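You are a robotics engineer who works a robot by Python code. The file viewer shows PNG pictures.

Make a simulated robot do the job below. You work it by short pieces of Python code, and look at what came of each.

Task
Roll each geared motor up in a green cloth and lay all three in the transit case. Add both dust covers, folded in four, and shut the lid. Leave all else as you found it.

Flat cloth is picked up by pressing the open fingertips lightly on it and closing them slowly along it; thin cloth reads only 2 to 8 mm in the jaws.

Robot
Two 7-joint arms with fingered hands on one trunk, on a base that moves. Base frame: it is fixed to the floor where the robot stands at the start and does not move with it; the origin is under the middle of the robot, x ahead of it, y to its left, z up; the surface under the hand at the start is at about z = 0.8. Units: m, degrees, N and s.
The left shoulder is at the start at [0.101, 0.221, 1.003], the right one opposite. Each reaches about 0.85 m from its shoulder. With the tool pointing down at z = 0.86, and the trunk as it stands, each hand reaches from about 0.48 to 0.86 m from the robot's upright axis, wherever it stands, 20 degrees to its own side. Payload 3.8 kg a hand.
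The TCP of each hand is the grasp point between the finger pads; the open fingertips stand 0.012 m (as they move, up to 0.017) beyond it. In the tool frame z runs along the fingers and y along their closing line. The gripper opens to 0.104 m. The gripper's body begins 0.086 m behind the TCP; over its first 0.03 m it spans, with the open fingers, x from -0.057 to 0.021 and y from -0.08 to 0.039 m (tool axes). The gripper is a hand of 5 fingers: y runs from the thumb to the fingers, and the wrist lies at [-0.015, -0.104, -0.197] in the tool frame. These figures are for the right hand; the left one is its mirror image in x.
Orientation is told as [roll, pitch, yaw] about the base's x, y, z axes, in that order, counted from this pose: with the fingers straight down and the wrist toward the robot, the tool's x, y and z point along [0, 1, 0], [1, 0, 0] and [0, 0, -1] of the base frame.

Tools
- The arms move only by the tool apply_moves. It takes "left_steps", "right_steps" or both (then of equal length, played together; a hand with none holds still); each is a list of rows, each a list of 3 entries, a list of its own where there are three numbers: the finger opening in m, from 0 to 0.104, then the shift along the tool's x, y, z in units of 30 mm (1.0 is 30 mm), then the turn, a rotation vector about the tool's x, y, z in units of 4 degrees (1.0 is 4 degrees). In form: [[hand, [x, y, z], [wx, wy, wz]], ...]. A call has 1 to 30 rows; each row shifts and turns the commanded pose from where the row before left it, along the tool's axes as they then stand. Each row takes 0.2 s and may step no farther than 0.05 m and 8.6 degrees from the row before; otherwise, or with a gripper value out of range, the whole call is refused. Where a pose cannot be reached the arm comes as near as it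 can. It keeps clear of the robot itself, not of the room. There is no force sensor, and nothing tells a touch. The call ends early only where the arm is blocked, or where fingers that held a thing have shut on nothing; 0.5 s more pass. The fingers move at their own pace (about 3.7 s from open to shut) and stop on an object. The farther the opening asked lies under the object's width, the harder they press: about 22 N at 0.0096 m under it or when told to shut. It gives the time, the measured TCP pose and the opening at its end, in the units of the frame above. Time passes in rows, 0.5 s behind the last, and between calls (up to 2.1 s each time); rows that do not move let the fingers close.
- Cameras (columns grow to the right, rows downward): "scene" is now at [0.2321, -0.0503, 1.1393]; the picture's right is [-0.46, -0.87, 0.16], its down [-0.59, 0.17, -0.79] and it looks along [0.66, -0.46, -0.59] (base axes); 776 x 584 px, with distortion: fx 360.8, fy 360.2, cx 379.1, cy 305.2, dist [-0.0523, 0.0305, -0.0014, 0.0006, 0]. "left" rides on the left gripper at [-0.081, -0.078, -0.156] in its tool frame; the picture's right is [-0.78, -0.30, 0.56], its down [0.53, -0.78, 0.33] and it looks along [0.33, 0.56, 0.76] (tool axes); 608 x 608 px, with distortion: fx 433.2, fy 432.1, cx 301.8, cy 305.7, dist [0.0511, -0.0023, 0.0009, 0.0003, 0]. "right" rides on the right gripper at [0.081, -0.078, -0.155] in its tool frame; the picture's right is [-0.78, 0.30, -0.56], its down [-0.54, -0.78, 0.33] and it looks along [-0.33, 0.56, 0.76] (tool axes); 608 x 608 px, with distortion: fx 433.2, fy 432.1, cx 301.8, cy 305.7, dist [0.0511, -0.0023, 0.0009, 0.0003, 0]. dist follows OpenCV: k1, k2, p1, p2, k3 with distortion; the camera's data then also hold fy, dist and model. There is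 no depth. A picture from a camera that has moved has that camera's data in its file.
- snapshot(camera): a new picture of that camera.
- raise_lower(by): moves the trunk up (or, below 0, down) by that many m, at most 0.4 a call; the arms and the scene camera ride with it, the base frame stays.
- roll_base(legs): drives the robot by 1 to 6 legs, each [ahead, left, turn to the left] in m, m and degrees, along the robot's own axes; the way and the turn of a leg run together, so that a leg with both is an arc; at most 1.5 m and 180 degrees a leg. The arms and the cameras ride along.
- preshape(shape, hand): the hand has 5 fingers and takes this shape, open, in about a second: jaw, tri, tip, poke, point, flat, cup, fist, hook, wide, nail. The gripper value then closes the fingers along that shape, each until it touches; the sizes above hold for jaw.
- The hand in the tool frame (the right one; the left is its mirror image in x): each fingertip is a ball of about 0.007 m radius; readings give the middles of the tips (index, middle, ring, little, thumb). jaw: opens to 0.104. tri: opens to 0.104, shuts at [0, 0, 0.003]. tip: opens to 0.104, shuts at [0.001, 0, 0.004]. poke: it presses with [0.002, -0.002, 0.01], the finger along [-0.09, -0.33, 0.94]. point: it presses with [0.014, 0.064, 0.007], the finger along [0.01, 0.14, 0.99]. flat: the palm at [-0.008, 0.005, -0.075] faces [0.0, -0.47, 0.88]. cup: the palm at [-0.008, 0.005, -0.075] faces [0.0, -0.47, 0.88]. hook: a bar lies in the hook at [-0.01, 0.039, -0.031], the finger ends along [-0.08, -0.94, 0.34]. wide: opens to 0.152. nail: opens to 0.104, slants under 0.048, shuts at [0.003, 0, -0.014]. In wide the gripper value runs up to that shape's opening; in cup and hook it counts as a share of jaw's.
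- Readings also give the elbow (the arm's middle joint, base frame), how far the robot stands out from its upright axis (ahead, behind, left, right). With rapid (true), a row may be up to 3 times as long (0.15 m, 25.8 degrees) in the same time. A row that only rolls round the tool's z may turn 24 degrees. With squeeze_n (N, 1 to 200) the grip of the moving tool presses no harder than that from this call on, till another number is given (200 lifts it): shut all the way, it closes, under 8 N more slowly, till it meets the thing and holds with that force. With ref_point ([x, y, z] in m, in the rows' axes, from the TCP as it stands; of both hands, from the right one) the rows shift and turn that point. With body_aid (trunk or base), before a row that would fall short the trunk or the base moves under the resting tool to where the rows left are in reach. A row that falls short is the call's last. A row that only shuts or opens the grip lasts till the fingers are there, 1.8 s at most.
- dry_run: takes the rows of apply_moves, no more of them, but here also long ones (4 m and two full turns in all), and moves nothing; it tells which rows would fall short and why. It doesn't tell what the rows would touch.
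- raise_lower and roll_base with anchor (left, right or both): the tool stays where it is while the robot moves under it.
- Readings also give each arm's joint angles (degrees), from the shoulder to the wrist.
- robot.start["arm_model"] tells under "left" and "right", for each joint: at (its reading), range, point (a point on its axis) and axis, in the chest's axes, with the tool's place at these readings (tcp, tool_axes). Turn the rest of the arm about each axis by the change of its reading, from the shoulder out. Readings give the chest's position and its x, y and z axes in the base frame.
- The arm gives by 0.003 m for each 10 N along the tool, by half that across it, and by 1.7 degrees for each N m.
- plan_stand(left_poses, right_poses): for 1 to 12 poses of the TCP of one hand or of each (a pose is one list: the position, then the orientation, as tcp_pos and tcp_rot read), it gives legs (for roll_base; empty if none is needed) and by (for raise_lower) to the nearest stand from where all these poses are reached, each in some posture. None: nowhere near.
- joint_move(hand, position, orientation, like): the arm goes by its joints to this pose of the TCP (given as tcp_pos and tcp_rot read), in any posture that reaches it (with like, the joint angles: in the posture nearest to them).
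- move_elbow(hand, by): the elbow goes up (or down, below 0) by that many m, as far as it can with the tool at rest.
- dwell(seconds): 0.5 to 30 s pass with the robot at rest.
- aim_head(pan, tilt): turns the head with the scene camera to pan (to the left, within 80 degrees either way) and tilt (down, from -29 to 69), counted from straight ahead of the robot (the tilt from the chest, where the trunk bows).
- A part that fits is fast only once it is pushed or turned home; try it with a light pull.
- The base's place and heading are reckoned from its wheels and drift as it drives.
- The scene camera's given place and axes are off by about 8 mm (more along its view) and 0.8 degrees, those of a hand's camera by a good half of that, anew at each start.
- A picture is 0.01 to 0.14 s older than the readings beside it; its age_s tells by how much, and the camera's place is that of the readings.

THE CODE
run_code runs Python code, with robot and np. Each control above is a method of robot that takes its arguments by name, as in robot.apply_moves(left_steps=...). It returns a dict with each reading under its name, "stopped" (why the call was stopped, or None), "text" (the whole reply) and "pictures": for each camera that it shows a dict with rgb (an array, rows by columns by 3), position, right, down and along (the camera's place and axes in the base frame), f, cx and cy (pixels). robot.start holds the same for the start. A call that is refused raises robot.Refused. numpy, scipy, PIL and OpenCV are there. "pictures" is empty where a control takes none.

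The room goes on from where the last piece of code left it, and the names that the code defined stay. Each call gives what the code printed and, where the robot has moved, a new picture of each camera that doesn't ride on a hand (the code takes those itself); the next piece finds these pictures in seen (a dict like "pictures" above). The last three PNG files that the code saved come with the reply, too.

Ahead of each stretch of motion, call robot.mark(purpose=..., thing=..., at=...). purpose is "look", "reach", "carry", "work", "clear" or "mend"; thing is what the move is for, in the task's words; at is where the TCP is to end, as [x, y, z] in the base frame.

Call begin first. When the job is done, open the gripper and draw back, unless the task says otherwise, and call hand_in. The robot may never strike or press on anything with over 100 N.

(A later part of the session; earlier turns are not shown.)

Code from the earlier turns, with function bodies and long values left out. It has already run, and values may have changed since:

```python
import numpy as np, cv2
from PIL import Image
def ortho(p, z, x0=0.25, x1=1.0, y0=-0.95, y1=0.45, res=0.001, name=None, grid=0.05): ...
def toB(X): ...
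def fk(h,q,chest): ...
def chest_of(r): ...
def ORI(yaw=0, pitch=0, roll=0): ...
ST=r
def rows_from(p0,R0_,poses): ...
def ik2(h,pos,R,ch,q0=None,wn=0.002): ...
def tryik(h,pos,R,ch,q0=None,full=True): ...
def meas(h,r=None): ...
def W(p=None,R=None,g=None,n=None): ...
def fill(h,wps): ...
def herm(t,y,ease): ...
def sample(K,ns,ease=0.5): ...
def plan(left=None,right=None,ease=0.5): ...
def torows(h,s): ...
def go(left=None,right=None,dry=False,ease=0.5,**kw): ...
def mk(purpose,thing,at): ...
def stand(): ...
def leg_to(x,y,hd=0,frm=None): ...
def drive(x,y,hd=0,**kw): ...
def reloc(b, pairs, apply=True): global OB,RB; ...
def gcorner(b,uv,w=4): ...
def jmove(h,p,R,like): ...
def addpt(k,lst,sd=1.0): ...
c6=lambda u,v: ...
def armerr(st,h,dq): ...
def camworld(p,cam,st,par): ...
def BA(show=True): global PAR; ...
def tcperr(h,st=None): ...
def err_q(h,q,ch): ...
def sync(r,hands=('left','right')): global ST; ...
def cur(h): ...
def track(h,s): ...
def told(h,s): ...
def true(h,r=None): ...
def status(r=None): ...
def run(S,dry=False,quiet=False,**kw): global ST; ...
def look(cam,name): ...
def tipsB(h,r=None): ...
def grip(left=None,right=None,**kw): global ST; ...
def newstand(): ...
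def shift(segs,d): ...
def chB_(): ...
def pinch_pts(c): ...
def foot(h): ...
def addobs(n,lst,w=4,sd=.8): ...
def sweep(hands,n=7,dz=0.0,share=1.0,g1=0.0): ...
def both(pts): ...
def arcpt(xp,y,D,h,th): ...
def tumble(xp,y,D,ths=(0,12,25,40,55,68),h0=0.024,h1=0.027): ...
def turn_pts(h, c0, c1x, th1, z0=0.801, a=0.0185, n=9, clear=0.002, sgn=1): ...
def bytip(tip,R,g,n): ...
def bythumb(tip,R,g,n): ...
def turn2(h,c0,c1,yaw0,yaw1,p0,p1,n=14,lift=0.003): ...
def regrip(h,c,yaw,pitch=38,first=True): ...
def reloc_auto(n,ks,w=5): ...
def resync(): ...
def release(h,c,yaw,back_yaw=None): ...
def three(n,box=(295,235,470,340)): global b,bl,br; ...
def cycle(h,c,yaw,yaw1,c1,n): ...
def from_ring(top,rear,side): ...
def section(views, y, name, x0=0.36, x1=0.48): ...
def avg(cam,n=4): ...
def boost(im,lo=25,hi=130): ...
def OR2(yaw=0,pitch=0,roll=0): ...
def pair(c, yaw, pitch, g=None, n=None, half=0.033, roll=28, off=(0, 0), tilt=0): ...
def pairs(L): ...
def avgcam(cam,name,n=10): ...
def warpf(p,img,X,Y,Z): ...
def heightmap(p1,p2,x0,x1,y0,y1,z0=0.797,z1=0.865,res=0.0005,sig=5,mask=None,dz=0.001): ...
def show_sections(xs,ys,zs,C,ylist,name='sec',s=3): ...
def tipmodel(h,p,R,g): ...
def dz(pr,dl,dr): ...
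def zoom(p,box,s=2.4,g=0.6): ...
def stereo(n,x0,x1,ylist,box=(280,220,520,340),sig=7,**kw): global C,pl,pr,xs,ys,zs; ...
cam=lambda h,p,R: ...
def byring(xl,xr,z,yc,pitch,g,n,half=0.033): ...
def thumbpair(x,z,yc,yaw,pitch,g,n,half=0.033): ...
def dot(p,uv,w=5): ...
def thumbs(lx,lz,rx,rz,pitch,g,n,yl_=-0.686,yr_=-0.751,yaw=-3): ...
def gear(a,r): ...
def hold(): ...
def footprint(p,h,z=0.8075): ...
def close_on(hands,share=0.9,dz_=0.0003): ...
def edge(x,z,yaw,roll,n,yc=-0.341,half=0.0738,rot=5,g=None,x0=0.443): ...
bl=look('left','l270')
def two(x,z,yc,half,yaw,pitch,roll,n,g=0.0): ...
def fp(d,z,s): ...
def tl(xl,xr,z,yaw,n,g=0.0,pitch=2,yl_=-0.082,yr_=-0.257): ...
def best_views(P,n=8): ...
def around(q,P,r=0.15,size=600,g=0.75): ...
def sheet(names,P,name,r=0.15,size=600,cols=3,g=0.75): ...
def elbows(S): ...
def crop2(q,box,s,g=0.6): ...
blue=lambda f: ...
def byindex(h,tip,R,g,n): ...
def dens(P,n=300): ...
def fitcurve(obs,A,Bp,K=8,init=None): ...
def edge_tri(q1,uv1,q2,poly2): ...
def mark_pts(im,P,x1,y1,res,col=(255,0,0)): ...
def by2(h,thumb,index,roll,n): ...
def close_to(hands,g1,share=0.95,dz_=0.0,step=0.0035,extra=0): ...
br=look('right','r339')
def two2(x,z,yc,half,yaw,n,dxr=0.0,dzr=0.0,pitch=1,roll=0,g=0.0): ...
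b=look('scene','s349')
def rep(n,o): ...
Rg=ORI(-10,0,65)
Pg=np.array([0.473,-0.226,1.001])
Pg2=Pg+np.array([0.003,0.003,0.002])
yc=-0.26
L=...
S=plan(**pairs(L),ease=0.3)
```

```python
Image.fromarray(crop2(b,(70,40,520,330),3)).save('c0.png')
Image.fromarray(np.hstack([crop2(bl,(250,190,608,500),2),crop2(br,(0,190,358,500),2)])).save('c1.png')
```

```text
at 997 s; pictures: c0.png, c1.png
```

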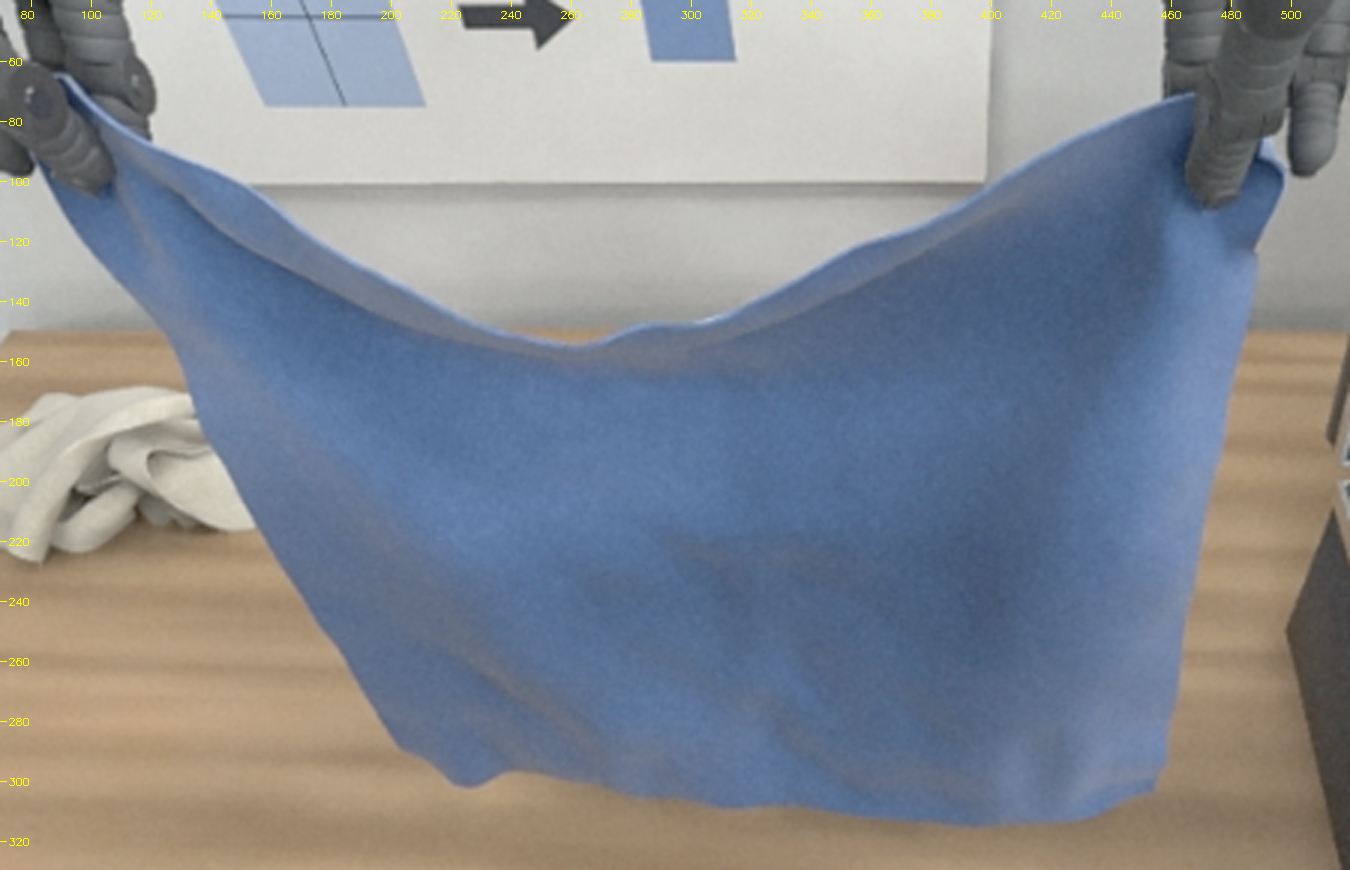

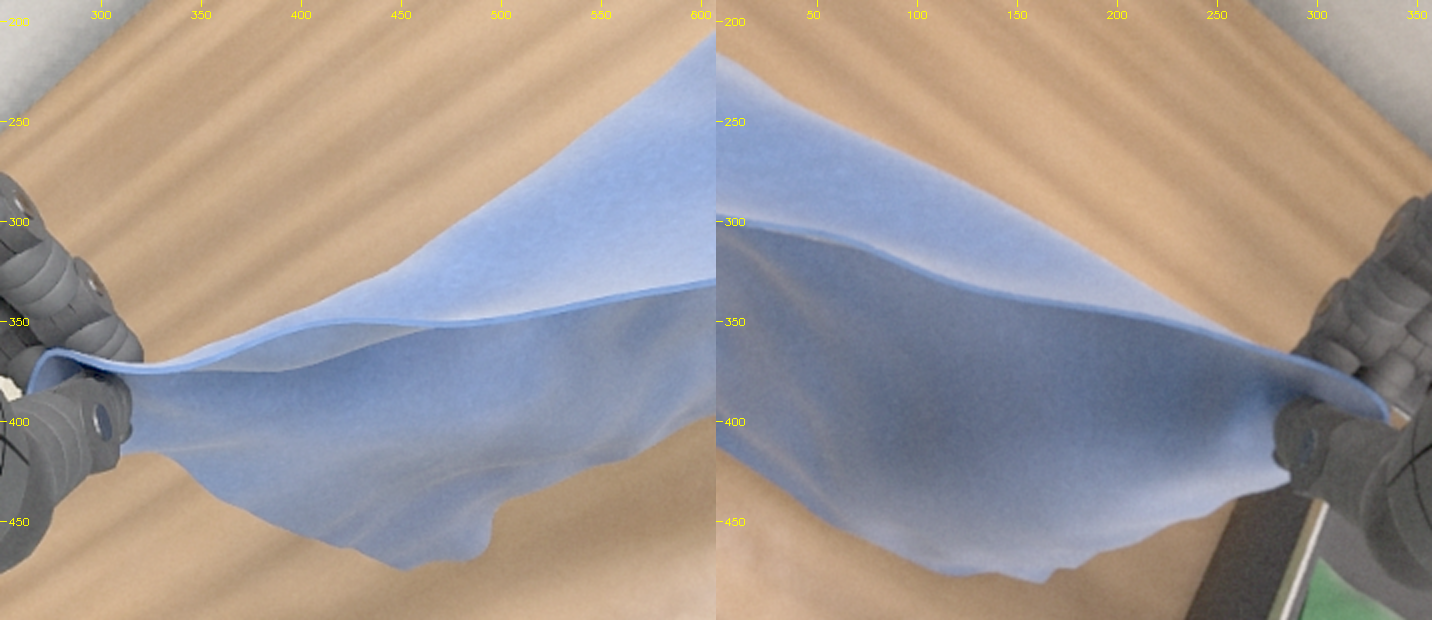

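```python
pl=[(278,366),(300,372),(325,374),(350,370),(380,358),(410,350),(440,350),(480,351),(520,345),(560,337),(607,330)]
pr=[(0,300),(40,304),(80,315),(120,331),(160,340),(200,345),(240,354),(280,366),(310,377),(335,395)]
E=[]
for uv in [(92,66),(105,78),(120,88),(150,102),(180,124),(210,140),(240,152),(265,155),(285,149)]:
    X,e=edge_tri(b,uv,bl,pl); print(uv,X,e); 
    if e<3: E.append(X)
for uv in [(285,149),(310,145),(355,122),(385,111),(420,91),(450,78),(467,72)]:
    X,e=edge_tri(b,uv,br,pr); print(uv,X,e)
    if e<3: E.append(X)
E=np.array(E); print(np.linalg.norm(np.diff(E,axis=0),axis=1).sum())
rep('BL',[(b,(226,302)),(bl,(488,466))]); rep('BL2',[(b,(204,289)),(bl,(452,474))])
rep('BR',[(b,(455,302)),(br,(165,480))])
hl=[(497,443),(520,434),(565,418),(607,396)]
for uv in [(245,297),(285,305),(320,309)]: print(edge_tri(b,uv,bl,hl))
hr=[(0,412),(40,440),(70,458),(110,475),(140,476),(165,480)]
for uv in [(360,312),(400,315),(435,312)]: print(edge_tri(b,uv,br,hr))
```

```text
(92, 66) [ 0.5114 -0.1156  1.1515] 0.0
(105, 78) [ 0.5045 -0.1251  1.1462] 0.3
(120, 88) [ 0.5025 -0.1337  1.1401] 0.3
(150, 102) [ 0.5007 -0.1529  1.1305] 0.2
(180, 124) [ 0.4871 -0.177   1.1199] 0.3
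(210, 140) [ 0.4805 -0.1997  1.1101] 0.1
(240, 152) [ 0.482  -0.2157  1.0953] 23.4
(265, 155) [ 0.4895 -0.2253  1.0828] 63.8
(285, 149) [ 0.4935 -0.2341  1.0818] 111.3
(285, 149) [ 0.4852 -0.2774  1.0986] 104.5
(310, 145) [ 0.4871 -0.2879  1.1004] 47.1
(355, 122) [ 0.4905 -0.318   1.1193] 0.7
(385, 111) [ 0.4938 -0.3421  1.1266] 0.1
(420, 91) [ 0.5031 -0.3692  1.1377] 0.0
(450, 78) [ 0.5083 -0.3919  1.1451] 0.0
(467, 72) [ 0.5107 -0.4045  1.1485] 0.8
0.3132853486424674
BL [ 0.4985 -0.111   0.8451] [[np.float64(-2.1), np.float64(0.9)], [np.float64(1.3), np.float64(-3.4)]] dist from pinch 0.475 in L [489. 463.] in R [-279.  262.] in S [224. 303.]
BL2 [ 0.5035 -0.0858  0.8695] [[np.float64(-2.9), np.float64(1.1)], [np.float64(1.8), np.float64(-4.4)]] dist from pinch 0.456 in L [454. 470.] in R [-337.  214.] in S [201. 290.]
BR [ 0.5102 -0.4523  0.8382] [[np.float64(2.7), np.float64(-0.5)], [np.float64(-3.8), np.float64(-1.7)]] dist from pinch 0.535 in L [949. 197.] in R [161. 478.] in S [458. 302.]
(array([ 0.5062, -0.1421,  0.8499]), np.float64(0.1))
(array([ 0.4998, -0.1995,  0.8397]), np.float64(0.1))
(array([ 0.5127, -0.2341,  0.7997]), np.float64(26.5))
(array([ 0.4956, -0.309 ,  0.8297]), np.float64(0.1))
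(array([ 0.4906, -0.3674,  0.8306]), np.float64(0.2))
(array([ 0.4968, -0.419 ,  0.8301]), np.float64(0.0))
at 997 s; pictures: none, as the robot has not moved
```

```python
ch=chB_()
for x in (0.54,0.56,0.58):
    for pitch in (0,15,25,35):
        print(x,pitch,tryik('left',[x,yc+0.162,0.815],ORI(-5,pitch,0),ch,ST['left_joint angles'],False),tryik('right',[x,yc-0.162,0.815],ORI(5,pitch,0),ch,ST['right_joint angles']))
mk('work','blue dust cover',[0.735,yc-0.162,0.948])
L=[two2(0.53,1.122,yc,0.161,5,3,pitch=0,dzr=0.003),two2(0.585,1.078,yc,0.162,5,3,pitch=-3,dzr=0.005),two2(0.658,1.028,yc,0.162,5,4,pitch=-5,dzr=0.005),two2(0.708,0.983,yc,0.162,5,4,pitch=-3,dzr=0.004),two2(0.735,0.948,yc,0.162,5,4,pitch=2,dzr=0.003)]
S=plan(**pairs(L),ease=0.3); elbows(S); run(S,dry=True)
```

```text
0.54 0  20 OK  m 24 q[ 61  46 -77 120  27 -77  71] elb[ 0.31 -0.75  1.03]
0.54 15  15 OK  m 18 q[ 44  47 -70 126   1 -74  73] elb[ 0.27 -0.76  0.98]
0.54 25  14 OK  m 17 q[ 31  46 -64 127 -18 -69  74] elb[ 0.23 -0.75  0.95]
0.54 35  16 OK  m 19 q[ 25  46 -64 125 -36 -64  82] elb[ 0.21 -0.75  0.94]
0.56 0  24 OK  m 28 q[ 62  44 -77 116  28 -75  69] elb[ 0.32 -0.74  1.03]
0.56 15  19 OK  m 22 q[ 38  42 -60 122   0 -72  65] elb[ 0.25 -0.74  0.96]
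0.56 25  18 OK  m 20 q[ 30  43 -60 124 -16 -66  71] elb[ 0.23 -0.74  0.95]
0.56 35  19 OK  m 22 q[ 28  45 -64 122 -33 -63  81] elb[ 0.22 -0.75  0.95]
0.58 0  29 OK  m 32 q[ 63  42 -76 112  29 -73  67] elb[ 0.32 -0.74  1.03]
0.58 15  22 OK  m 25 q[ 43  42 -63 119   3 -70  67] elb[ 0.27 -0.74  0.97]
0.58 25  21 OK  m 24 q[ 32  41 -59 120 -14 -65  69] elb[ 0.24 -0.74  0.94]
0.58 35  22 OK  m 25 q[ 29  43 -63 119 -31 -61  80] elb[ 0.22 -0.74  0.94]
left elbow zmin 1.08 end [0.34 0.07 1.08] margin 16.0 j 5 qend [ 75.  46. -59.  83.  55. -67.  28.]
right elbow zmin 1.12 end [ 0.39 -0.68  1.12] margin 9.0 j 5 qend [ 89.  29. -79.  80.  53. -68.  49.]
18 rows: every row is in reach
at 997 s; pictures: scene
```

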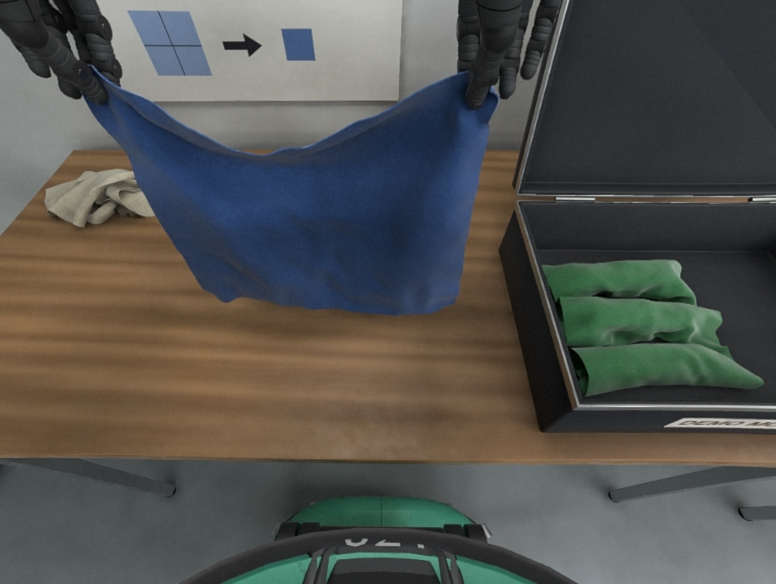

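```python
run(S)
three(379)
Image.fromarray(crop2(b,(170,130,490,330),4)).save('c0.png')
Image.fromarray(ortho(b,0.802,0.42,0.82,-0.55,0.0,0.0005)).save('c2.png')
```

```text
left B [ 0.7357 -0.0986  0.9484] lag [ 0.6 -0.4  0.2] ang 0.4 w 0.0013 q [ 72  45 -54  84  53 -69  27] elb [0.33 0.07 1.07]
right B [ 0.7369 -0.4222  0.9531] lag [ 1.6 -0.1  1.7] ang 0.3 w 0.0033 q [ 84  29 -72  80  49 -70  46] elb [ 0.39 -0.68  1.1 ]
t 1001.5 stopped None
at 1002 s; pictures: scene, c1.png, c0.png, c2.png
```

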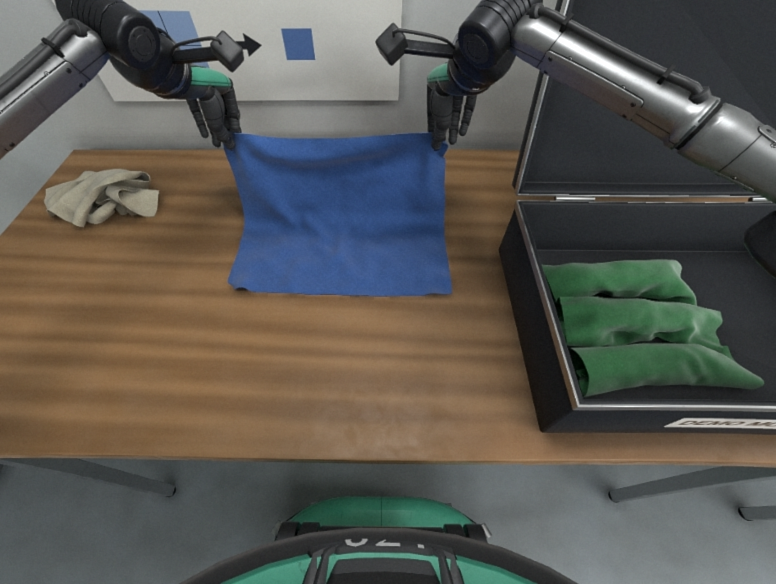

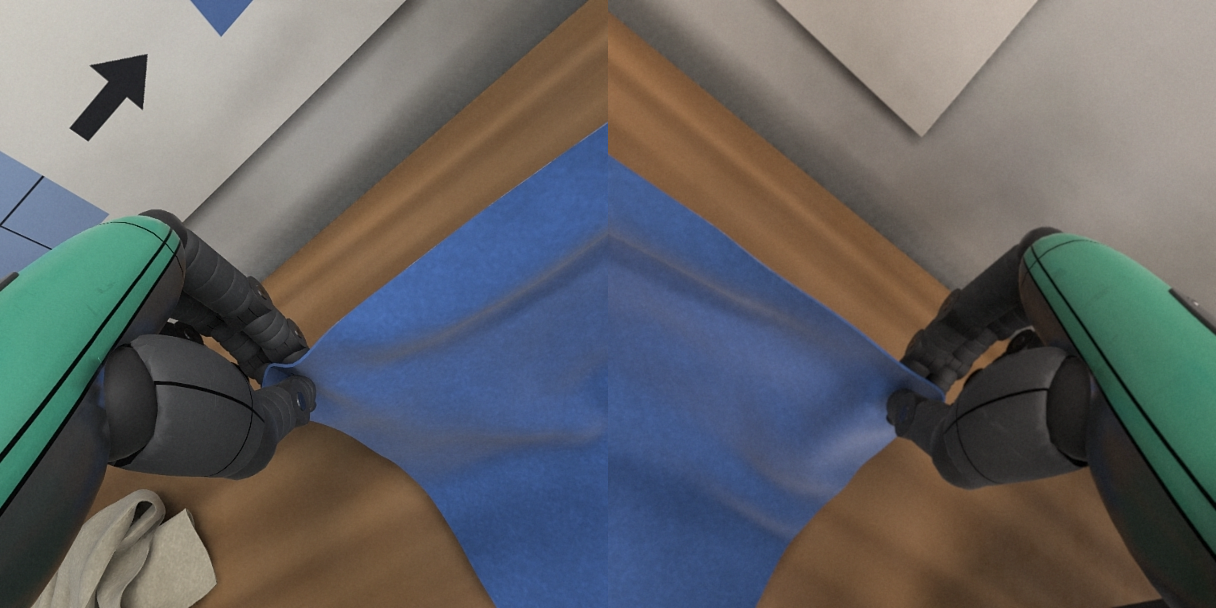

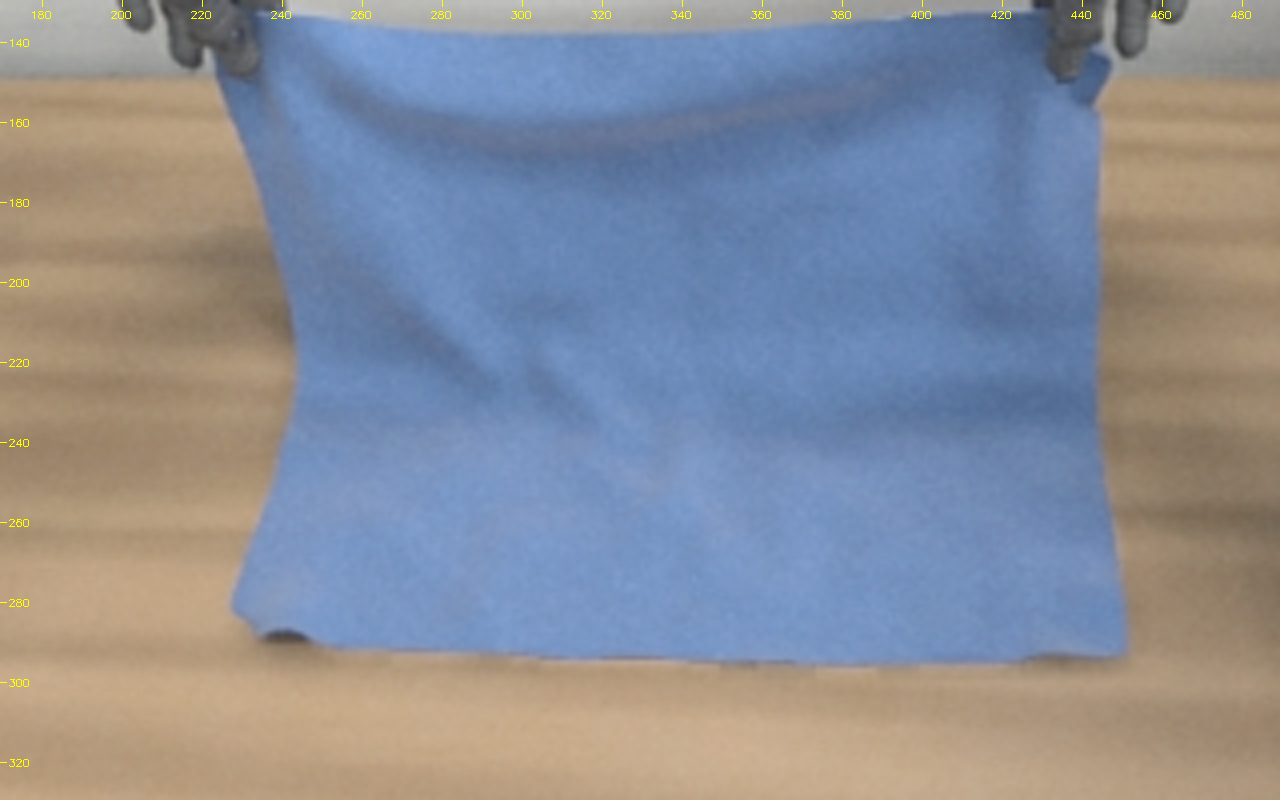

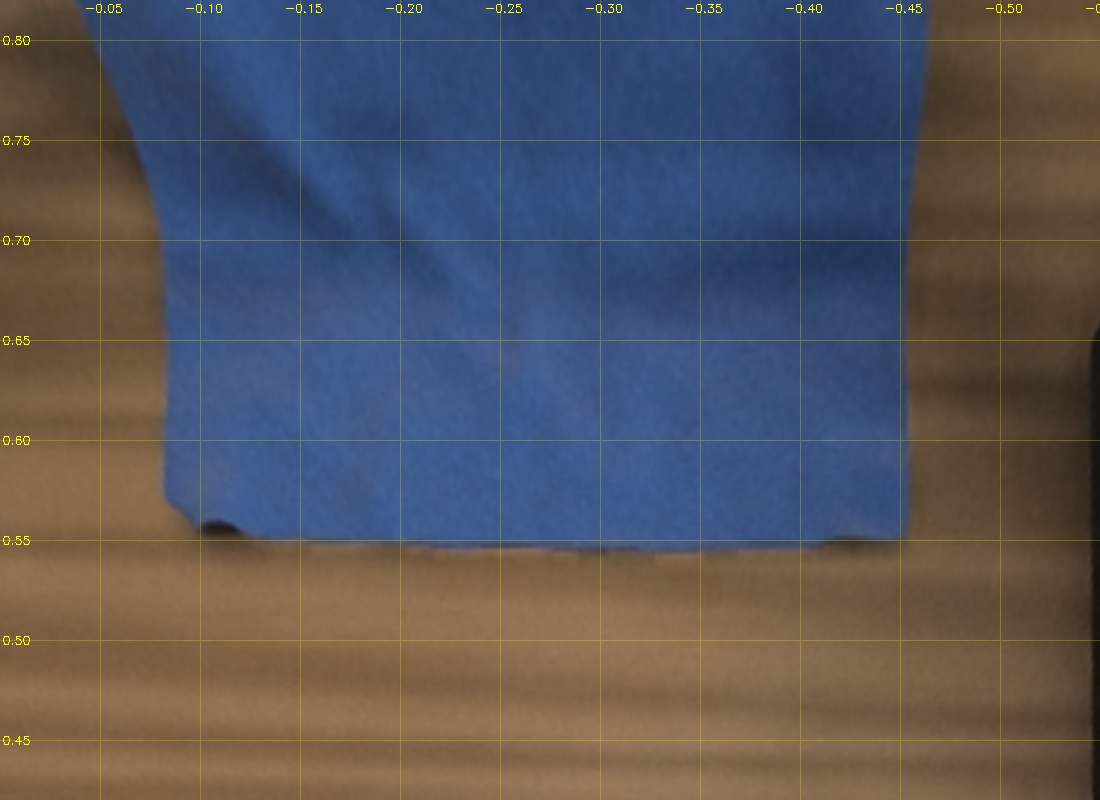

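```python
def boxd(P,lo,hi):
    d=np.maximum(np.maximum(lo-P,P-hi),0); return np.linalg.norm(d,axis=-1)
def armclear(S,lid=105):
    ch=chest_of(ST); a=np.radians(lid); u=np.array([-np.cos(a),0,np.sin(a)]); nrm=np.array([np.sin(a),0,np.cos(a)]); H=np.array([0.662,0,0.908])
    for h in S:
        T=track(h,S[h]); best=[(9,),(9,),(9,)]
        for i,(q,_) in enumerate(T):
            p,R,pts,ax=fk(h,q,ch); P=[toB(x) for x in pts]; tt=np.linspace(0,1,12)[:,None]
            seg=np.vstack([P[1]+(P[3]-P[1])*tt,P[3]+(P[5]-P[3])*tt])
            d=boxd(seg,np.array([0.331,-1.03,0.8]),np.array([0.655,-0.547,0.905])); best[0]=min(best[0],(d.min().round(3),i,int(d.argmin())))
            Q=np.c_[(seg-H)@u,seg[:,1],(seg-H)@nrm]; d=boxd(Q,np.array([0,-1.03,0]),np.array([0.325,-0.547,0.032])); best[1]=min(best[1],(d.min().round(3),i,int(d.argmin())))
            d=boxd(seg,np.array([0.293,-1.13,0.76]),np.array([0.947,0.37,0.8])); best[2]=min(best[2],(d.min().round(3),i,int(d.argmin())))
        print(h,'axis to case',best[0],'lid',best[1],'table',best[2])
yc=-0.262
L=[two2(0.692,0.945,yc,0.162,6,3,pitch=7,dzr=0.002),two2(0.632,0.918,yc,0.162,8,4,pitch=13,dzr=0.002),two2(0.585,0.874,yc,0.162,9,4,pitch=18),two2(0.566,0.842,yc,0.162,10,3,pitch=20),two2(0.563,0.818,yc,0.162,10,3,pitch=20)]
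S=plan(**pairs(L),ease=0.3); elbows(S); armclear(S); run(S,dry=True)
```

```text
left elbow zmin 1.07 end [0.18 0.16 1.08] margin 16.0 j 3 qend [ 32.  76. -56. 125.   3. -38.  74.]
right elbow zmin 1.03 end [ 0.29 -0.77  1.03] margin 18.0 j 3 qend [ 59.  51. -85. 124.  -1. -64.  81.]
left axis to case (np.float64(0.495), 15, 23) lid (np.float64(0.487), 0, 23) table (np.float64(0.168), 16, 23)
right axis to case (np.float64(0.077), 16, 21) lid (np.float64(0.148), 0, 23) table (np.float64(0.168), 16, 23)
17 rows: every row is in reach
at 1002 s; pictures: scene
```

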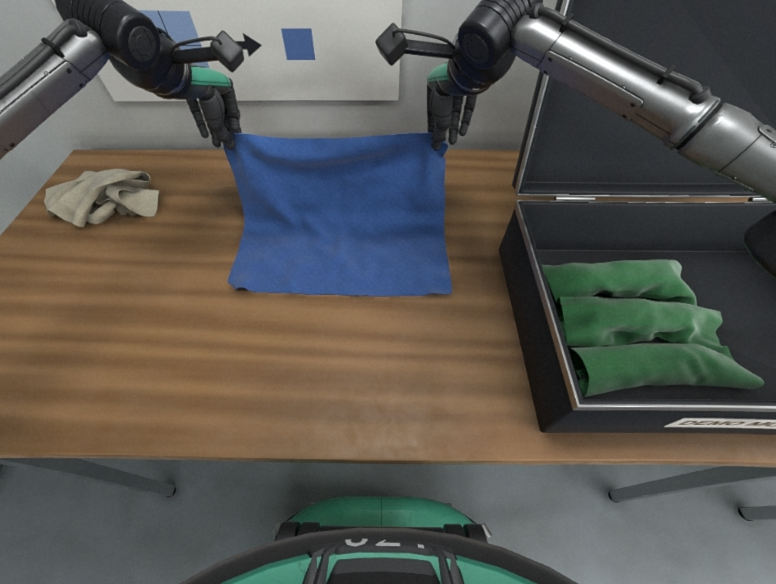

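```python
mk('work','blue dust cover',[0.563,yc-0.162,0.818])
run(S)
three(380)
Image.fromarray(crop2(b,(170,170,490,330),4)).save('c0.png')
Image.fromarray(ortho(b,0.805,0.47,0.77,-0.55,0.0,0.0005)).save('c2.png')
```

```text
left B [ 0.5639 -0.1005  0.8178] lag [ 0.8 -0.5 -0.1] ang 0.2 w 0.0017 q [ 30  76 -53 125   5 -38  73] elb [0.18 0.16 1.08]
right B [ 0.5649 -0.4253  0.8188] lag [ 1.9 -1.4  0.8] ang 0.6 w 0.003 q [ 59  52 -85 123  -2 -63  82] elb [ 0.29 -0.77  1.03]
t 1005.4 stopped None
at 1006 s; pictures: scene, c1.png, c0.png, c2.png
```

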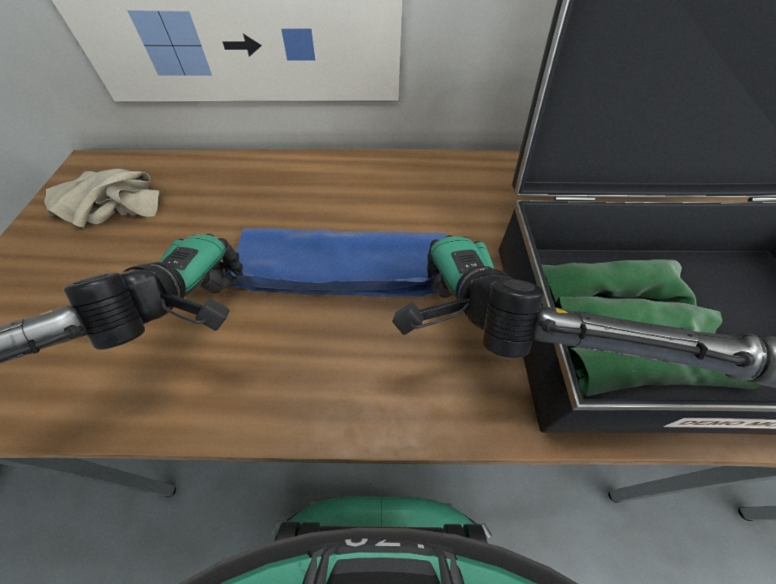

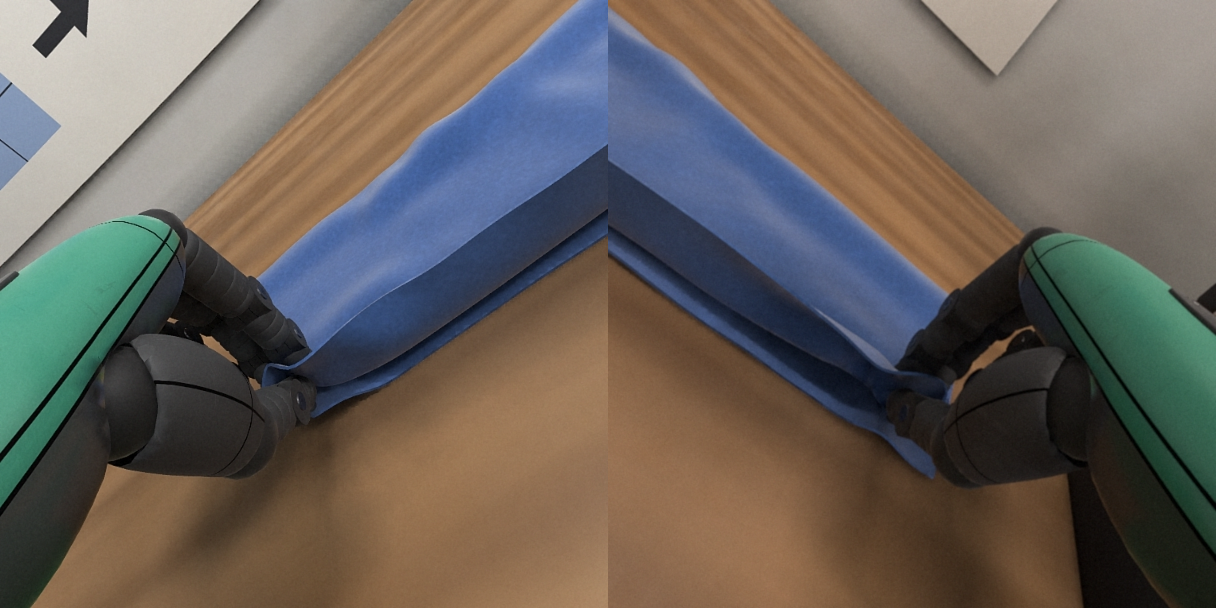

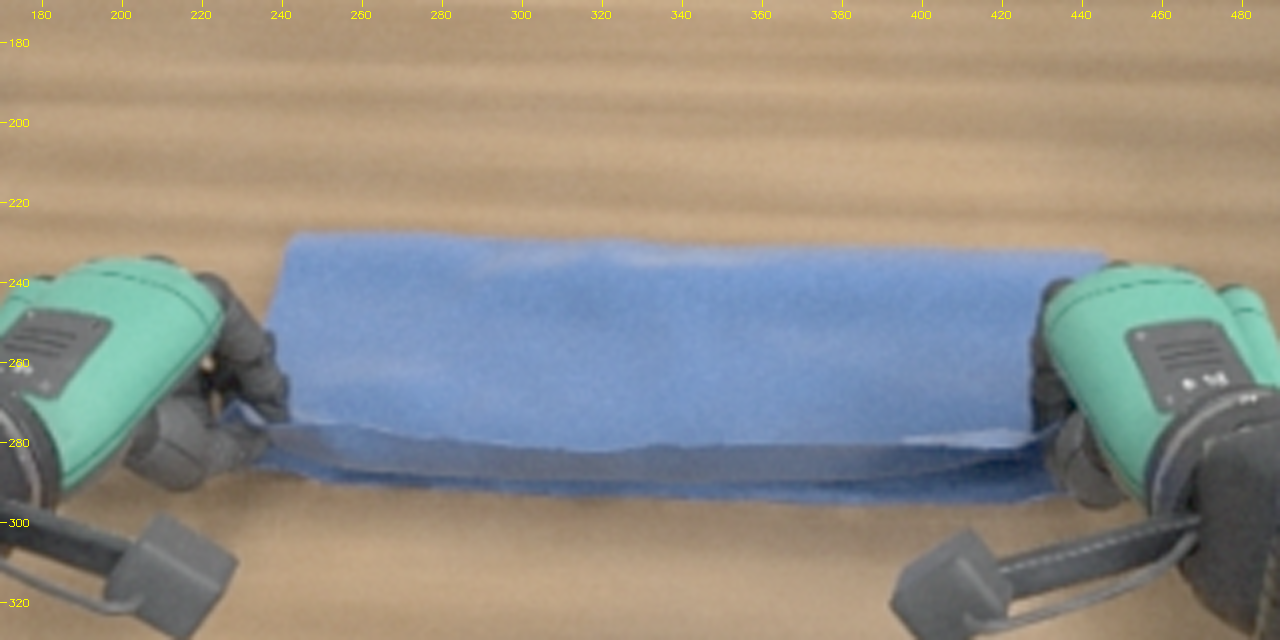

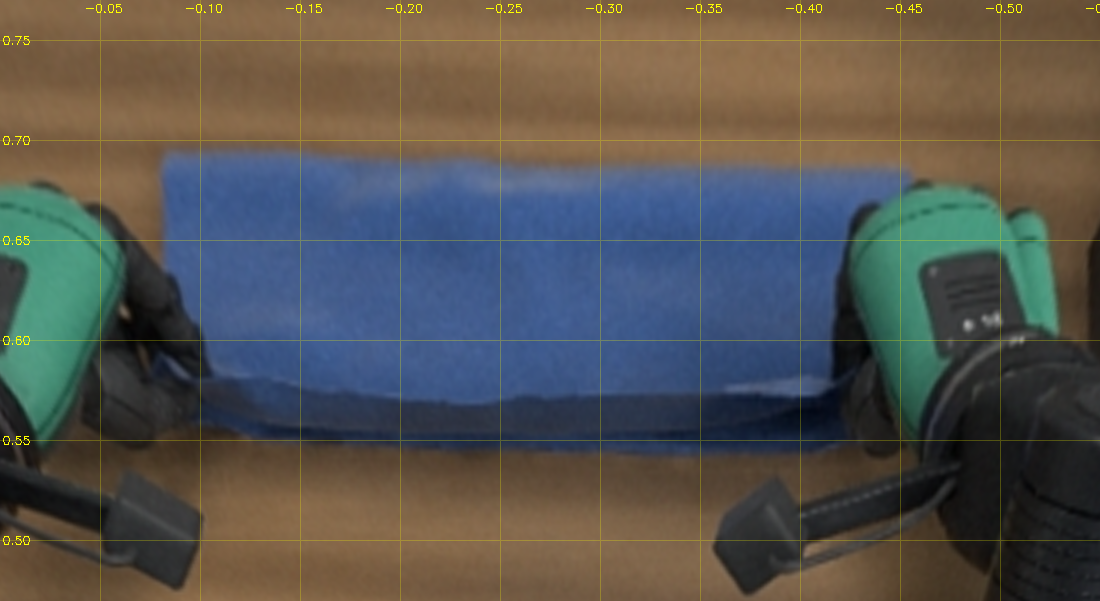

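```python
yl,yr=-0.100,-0.424
def rel(x,z,pitch,g,n,yaw=10,dy=0.0):
    return byindex('left',[x,yl-0.006+dy,z],ORI(-yaw,pitch,0),g,n),byindex('right',[x,yr+0.006-dy,z],ORI(yaw,pitch,0),g,n)
print(tipsB('left')[[0,4]].round(4),tipsB('right')[[0,4]].round(4))
L=[two2(0.572,0.8185,yc,0.162,10,3,pitch=23),
   rel(0.579,0.8215,16,0.012,3),rel(0.572,0.8185,7,0.024,3),rel(0.548,0.8165,4,0.028,3),rel(0.530,0.819,4,0.03,3),rel(0.53,0.86,4,0.034,3,yaw=14)]
S=plan(**pairs(L),ease=0.3); elbows(S); armclear(S)
print([tipmodel('right',p,R,g)[4][2].round(4) for p,R,g in S['right']])
mk('clear','blue dust cover',S['right'][-1][0])
if run(S,dry=True): run(S)
three(381)
Image.fromarray(crop2(b,(170,170,490,330),4)).save('c0.png')
Image.fromarray(ortho(b,0.805,0.47,0.77,-0.55,0.0,0.0005)).save('c2.png')
```

```text
[[ 0.5744 -0.1043  0.8172]
 [ 0.564  -0.0976  0.8171]] [[ 0.5727 -0.4217  0.8174]
 [ 0.5593 -0.426   0.816 ]]
left elbow zmin 1.07 end [0.16 0.17 1.13] margin 10.0 j 3 qend [ 42.  86. -54. 134.  43. -47.  49.]
right elbow zmin 1.02 end [ 0.29 -0.79  1.06] margin 11.0 j 3 qend [ 67.  55. -80. 133.  30. -73.  68.]
left axis to case (np.float64(0.495), 0, 23) lid (np.float64(0.547), 8, 23) table (np.float64(0.159), 2, 23)
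right axis to case (np.float64(0.07), 2, 21) lid (np.float64(0.261), 8, 23) table (np.float64(0.159), 2, 23)
[np.float64(0.8125), np.float64(0.8125), np.float64(0.8127), np.float64(0.8132), np.float64(0.8144), np.float64(0.8151), np.float64(0.815), np.float64(0.8147), np.float64(0.8148), np.float64(0.8145), np.float64(0.8144), np.float64(0.8145), np.float64(0.8148), np.float64(0.8156), np.float64(0.8169), np.float64(0.8272), np.float64(0.8456), np.float64(0.8576)]
18 rows: every row is in reach
left B [ 0.5084 -0.0956  0.8621] lag [ 0.4 -1.3 -0.2] ang 0.5 w 0.033 q [ 43  86 -55 134  43 -47  50] elb [0.16 0.17 1.13]
right B [ 0.5097 -0.431   0.8626] lag [ 1.7 -1.4  0.3] ang 0.5 w 0.0333 q [ 67  56 -81 133  29 -71  68] elb [ 0.29 -0.79  1.06]
t 1010.3 stopped None
at 1010 s; pictures: scene, c1.png, c0.png, c2.png
```

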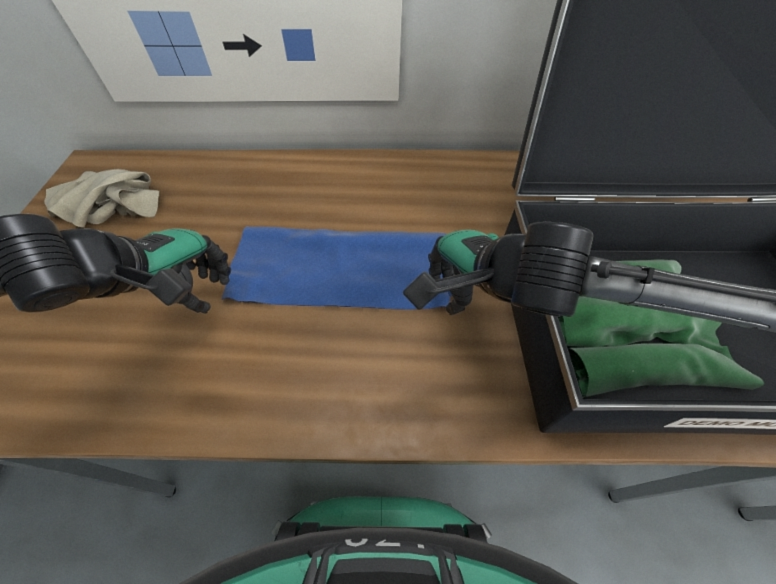

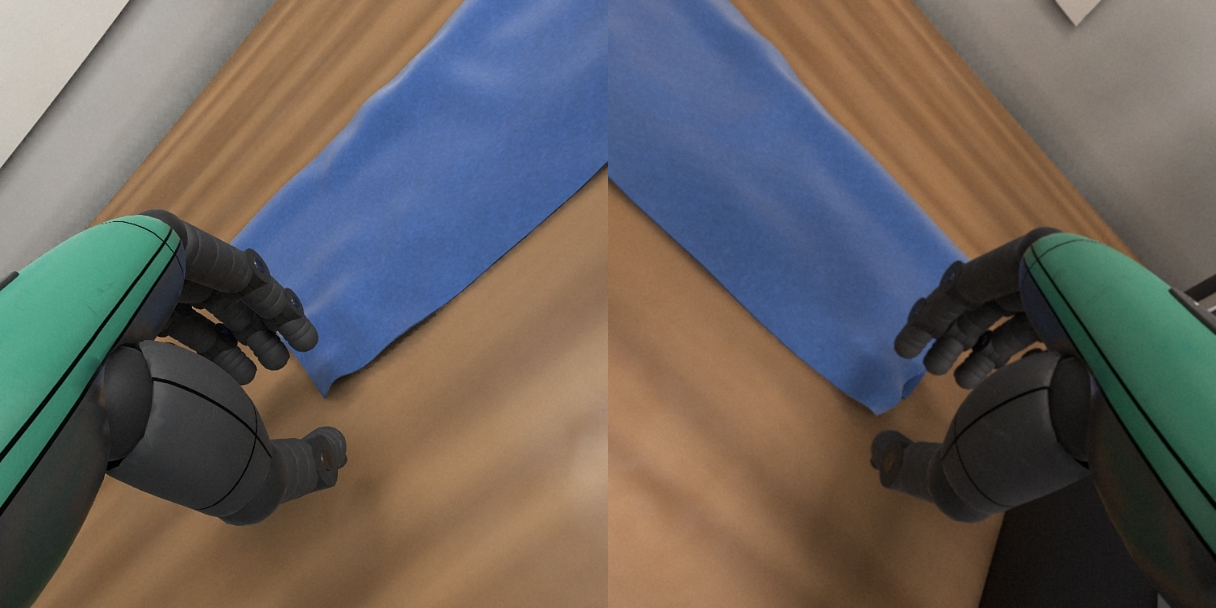

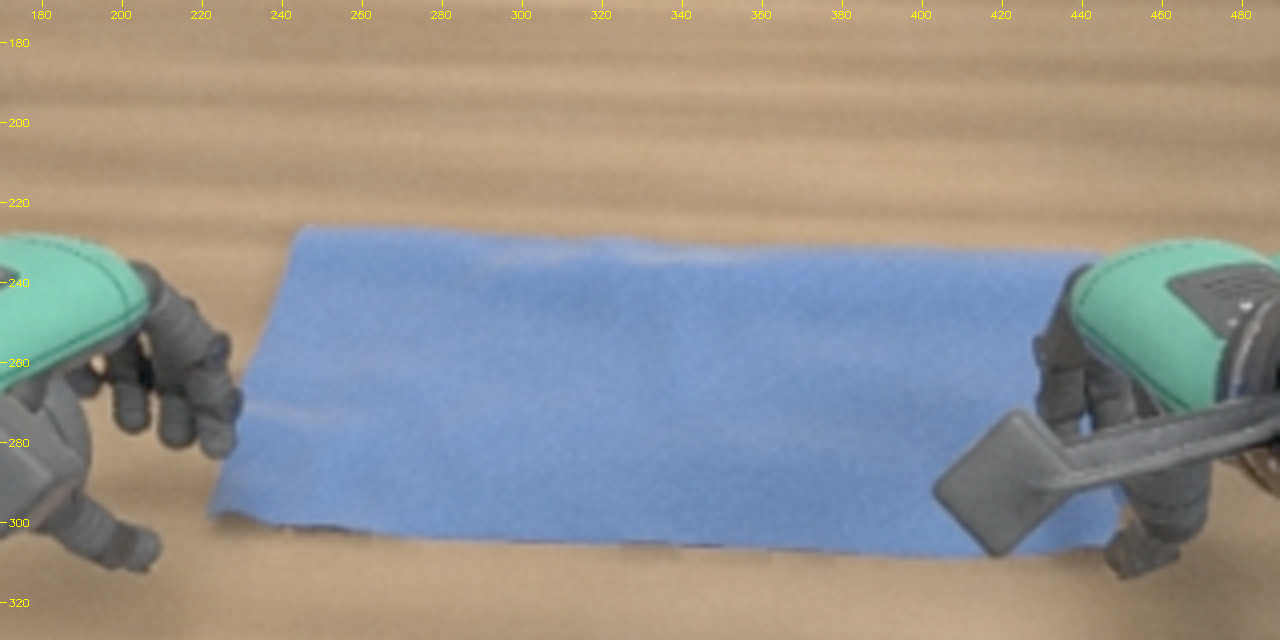

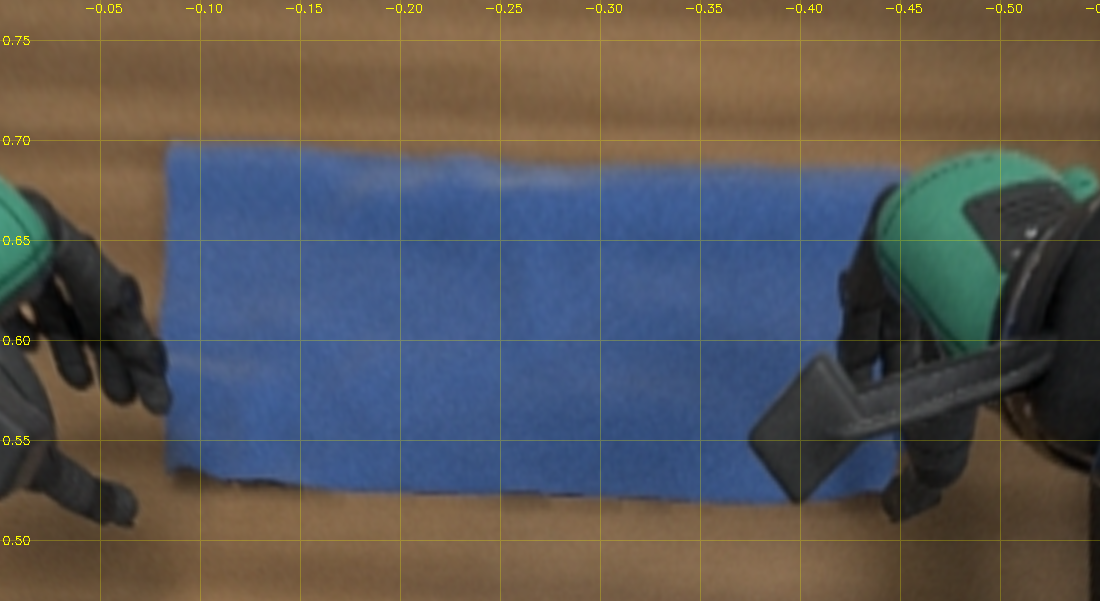

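```python
Pm=np.array([0.609,-0.268,0.8113])
mk('reach','blue dust cover',Pm)
L=[(W([0.55,-0.02,0.93],ORI(-5,8,0),0.04,8),W([0.565,-0.35,0.885],ORI(52,2,0),0.055,8)),
   (W([0.59,0.05,0.96],ORI(5,12,0),0.04,8),W(Pm+[0,0,0.02],ORI(88,0.1,0),0.062,8))]
S=plan(**pairs(L),ease=0.3); elbows(S); armclear(S)
if run(S,dry=True): run(S)
three(382)
Image.fromarray(np.hstack([footprint(br,'right',0.805),bl['rgb']])).save('c1.png')
Image.fromarray(ortho(b,0.805,0.47,0.77,-0.55,0.0,0.0005)).save('c2.png')
print(tipsB('right').round(4))
```

```text
left elbow zmin 1.13 end [0.14 0.17 1.16] margin 10.0 j 3 qend [ 50.  94. -48. 119.  56. -45.  48.]
right elbow zmin 1.06 end [ 0.4  -0.61  1.06] margin 12.0 j 3 qend [ 77.  16. -79.  69.  94. -58. -44.]
left axis to case (np.float64(0.52), 0, 23) lid (np.float64(0.578), 0, 23) table (np.float64(0.255), 0, 23)
right axis to case (np.float64(0.142), 15, 16) lid (np.float64(0.171), 15, 20) table (np.float64(0.228), 15, 23)
16 rows: every row is in reach
left B [0.5891 0.0495 0.9596] lag [-0.9 -0.6 -0.4] ang 0.4 w 0.0386 q [ 49  94 -46 120  56 -45  48] elb [0.14 0.17 1.17]
right B [ 0.6113 -0.2694  0.8318] lag [ 2.2 -1.6  0.5] ang 0.2 w 0.0617 q [ 77  16 -80  68  95 -58 -45] elb [ 0.4  -0.62  1.06]
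t 1013.9 stopped None
[[ 0.6066 -0.2308  0.828 ]
 [ 0.6243 -0.2321  0.8285]
 [ 0.6409 -0.2331  0.8322]
 [ 0.6545 -0.2305  0.8445]
 [ 0.6115 -0.3093  0.8289]]
at 1014 s; pictures: scene, c0.png, c1.png, c2.png
```

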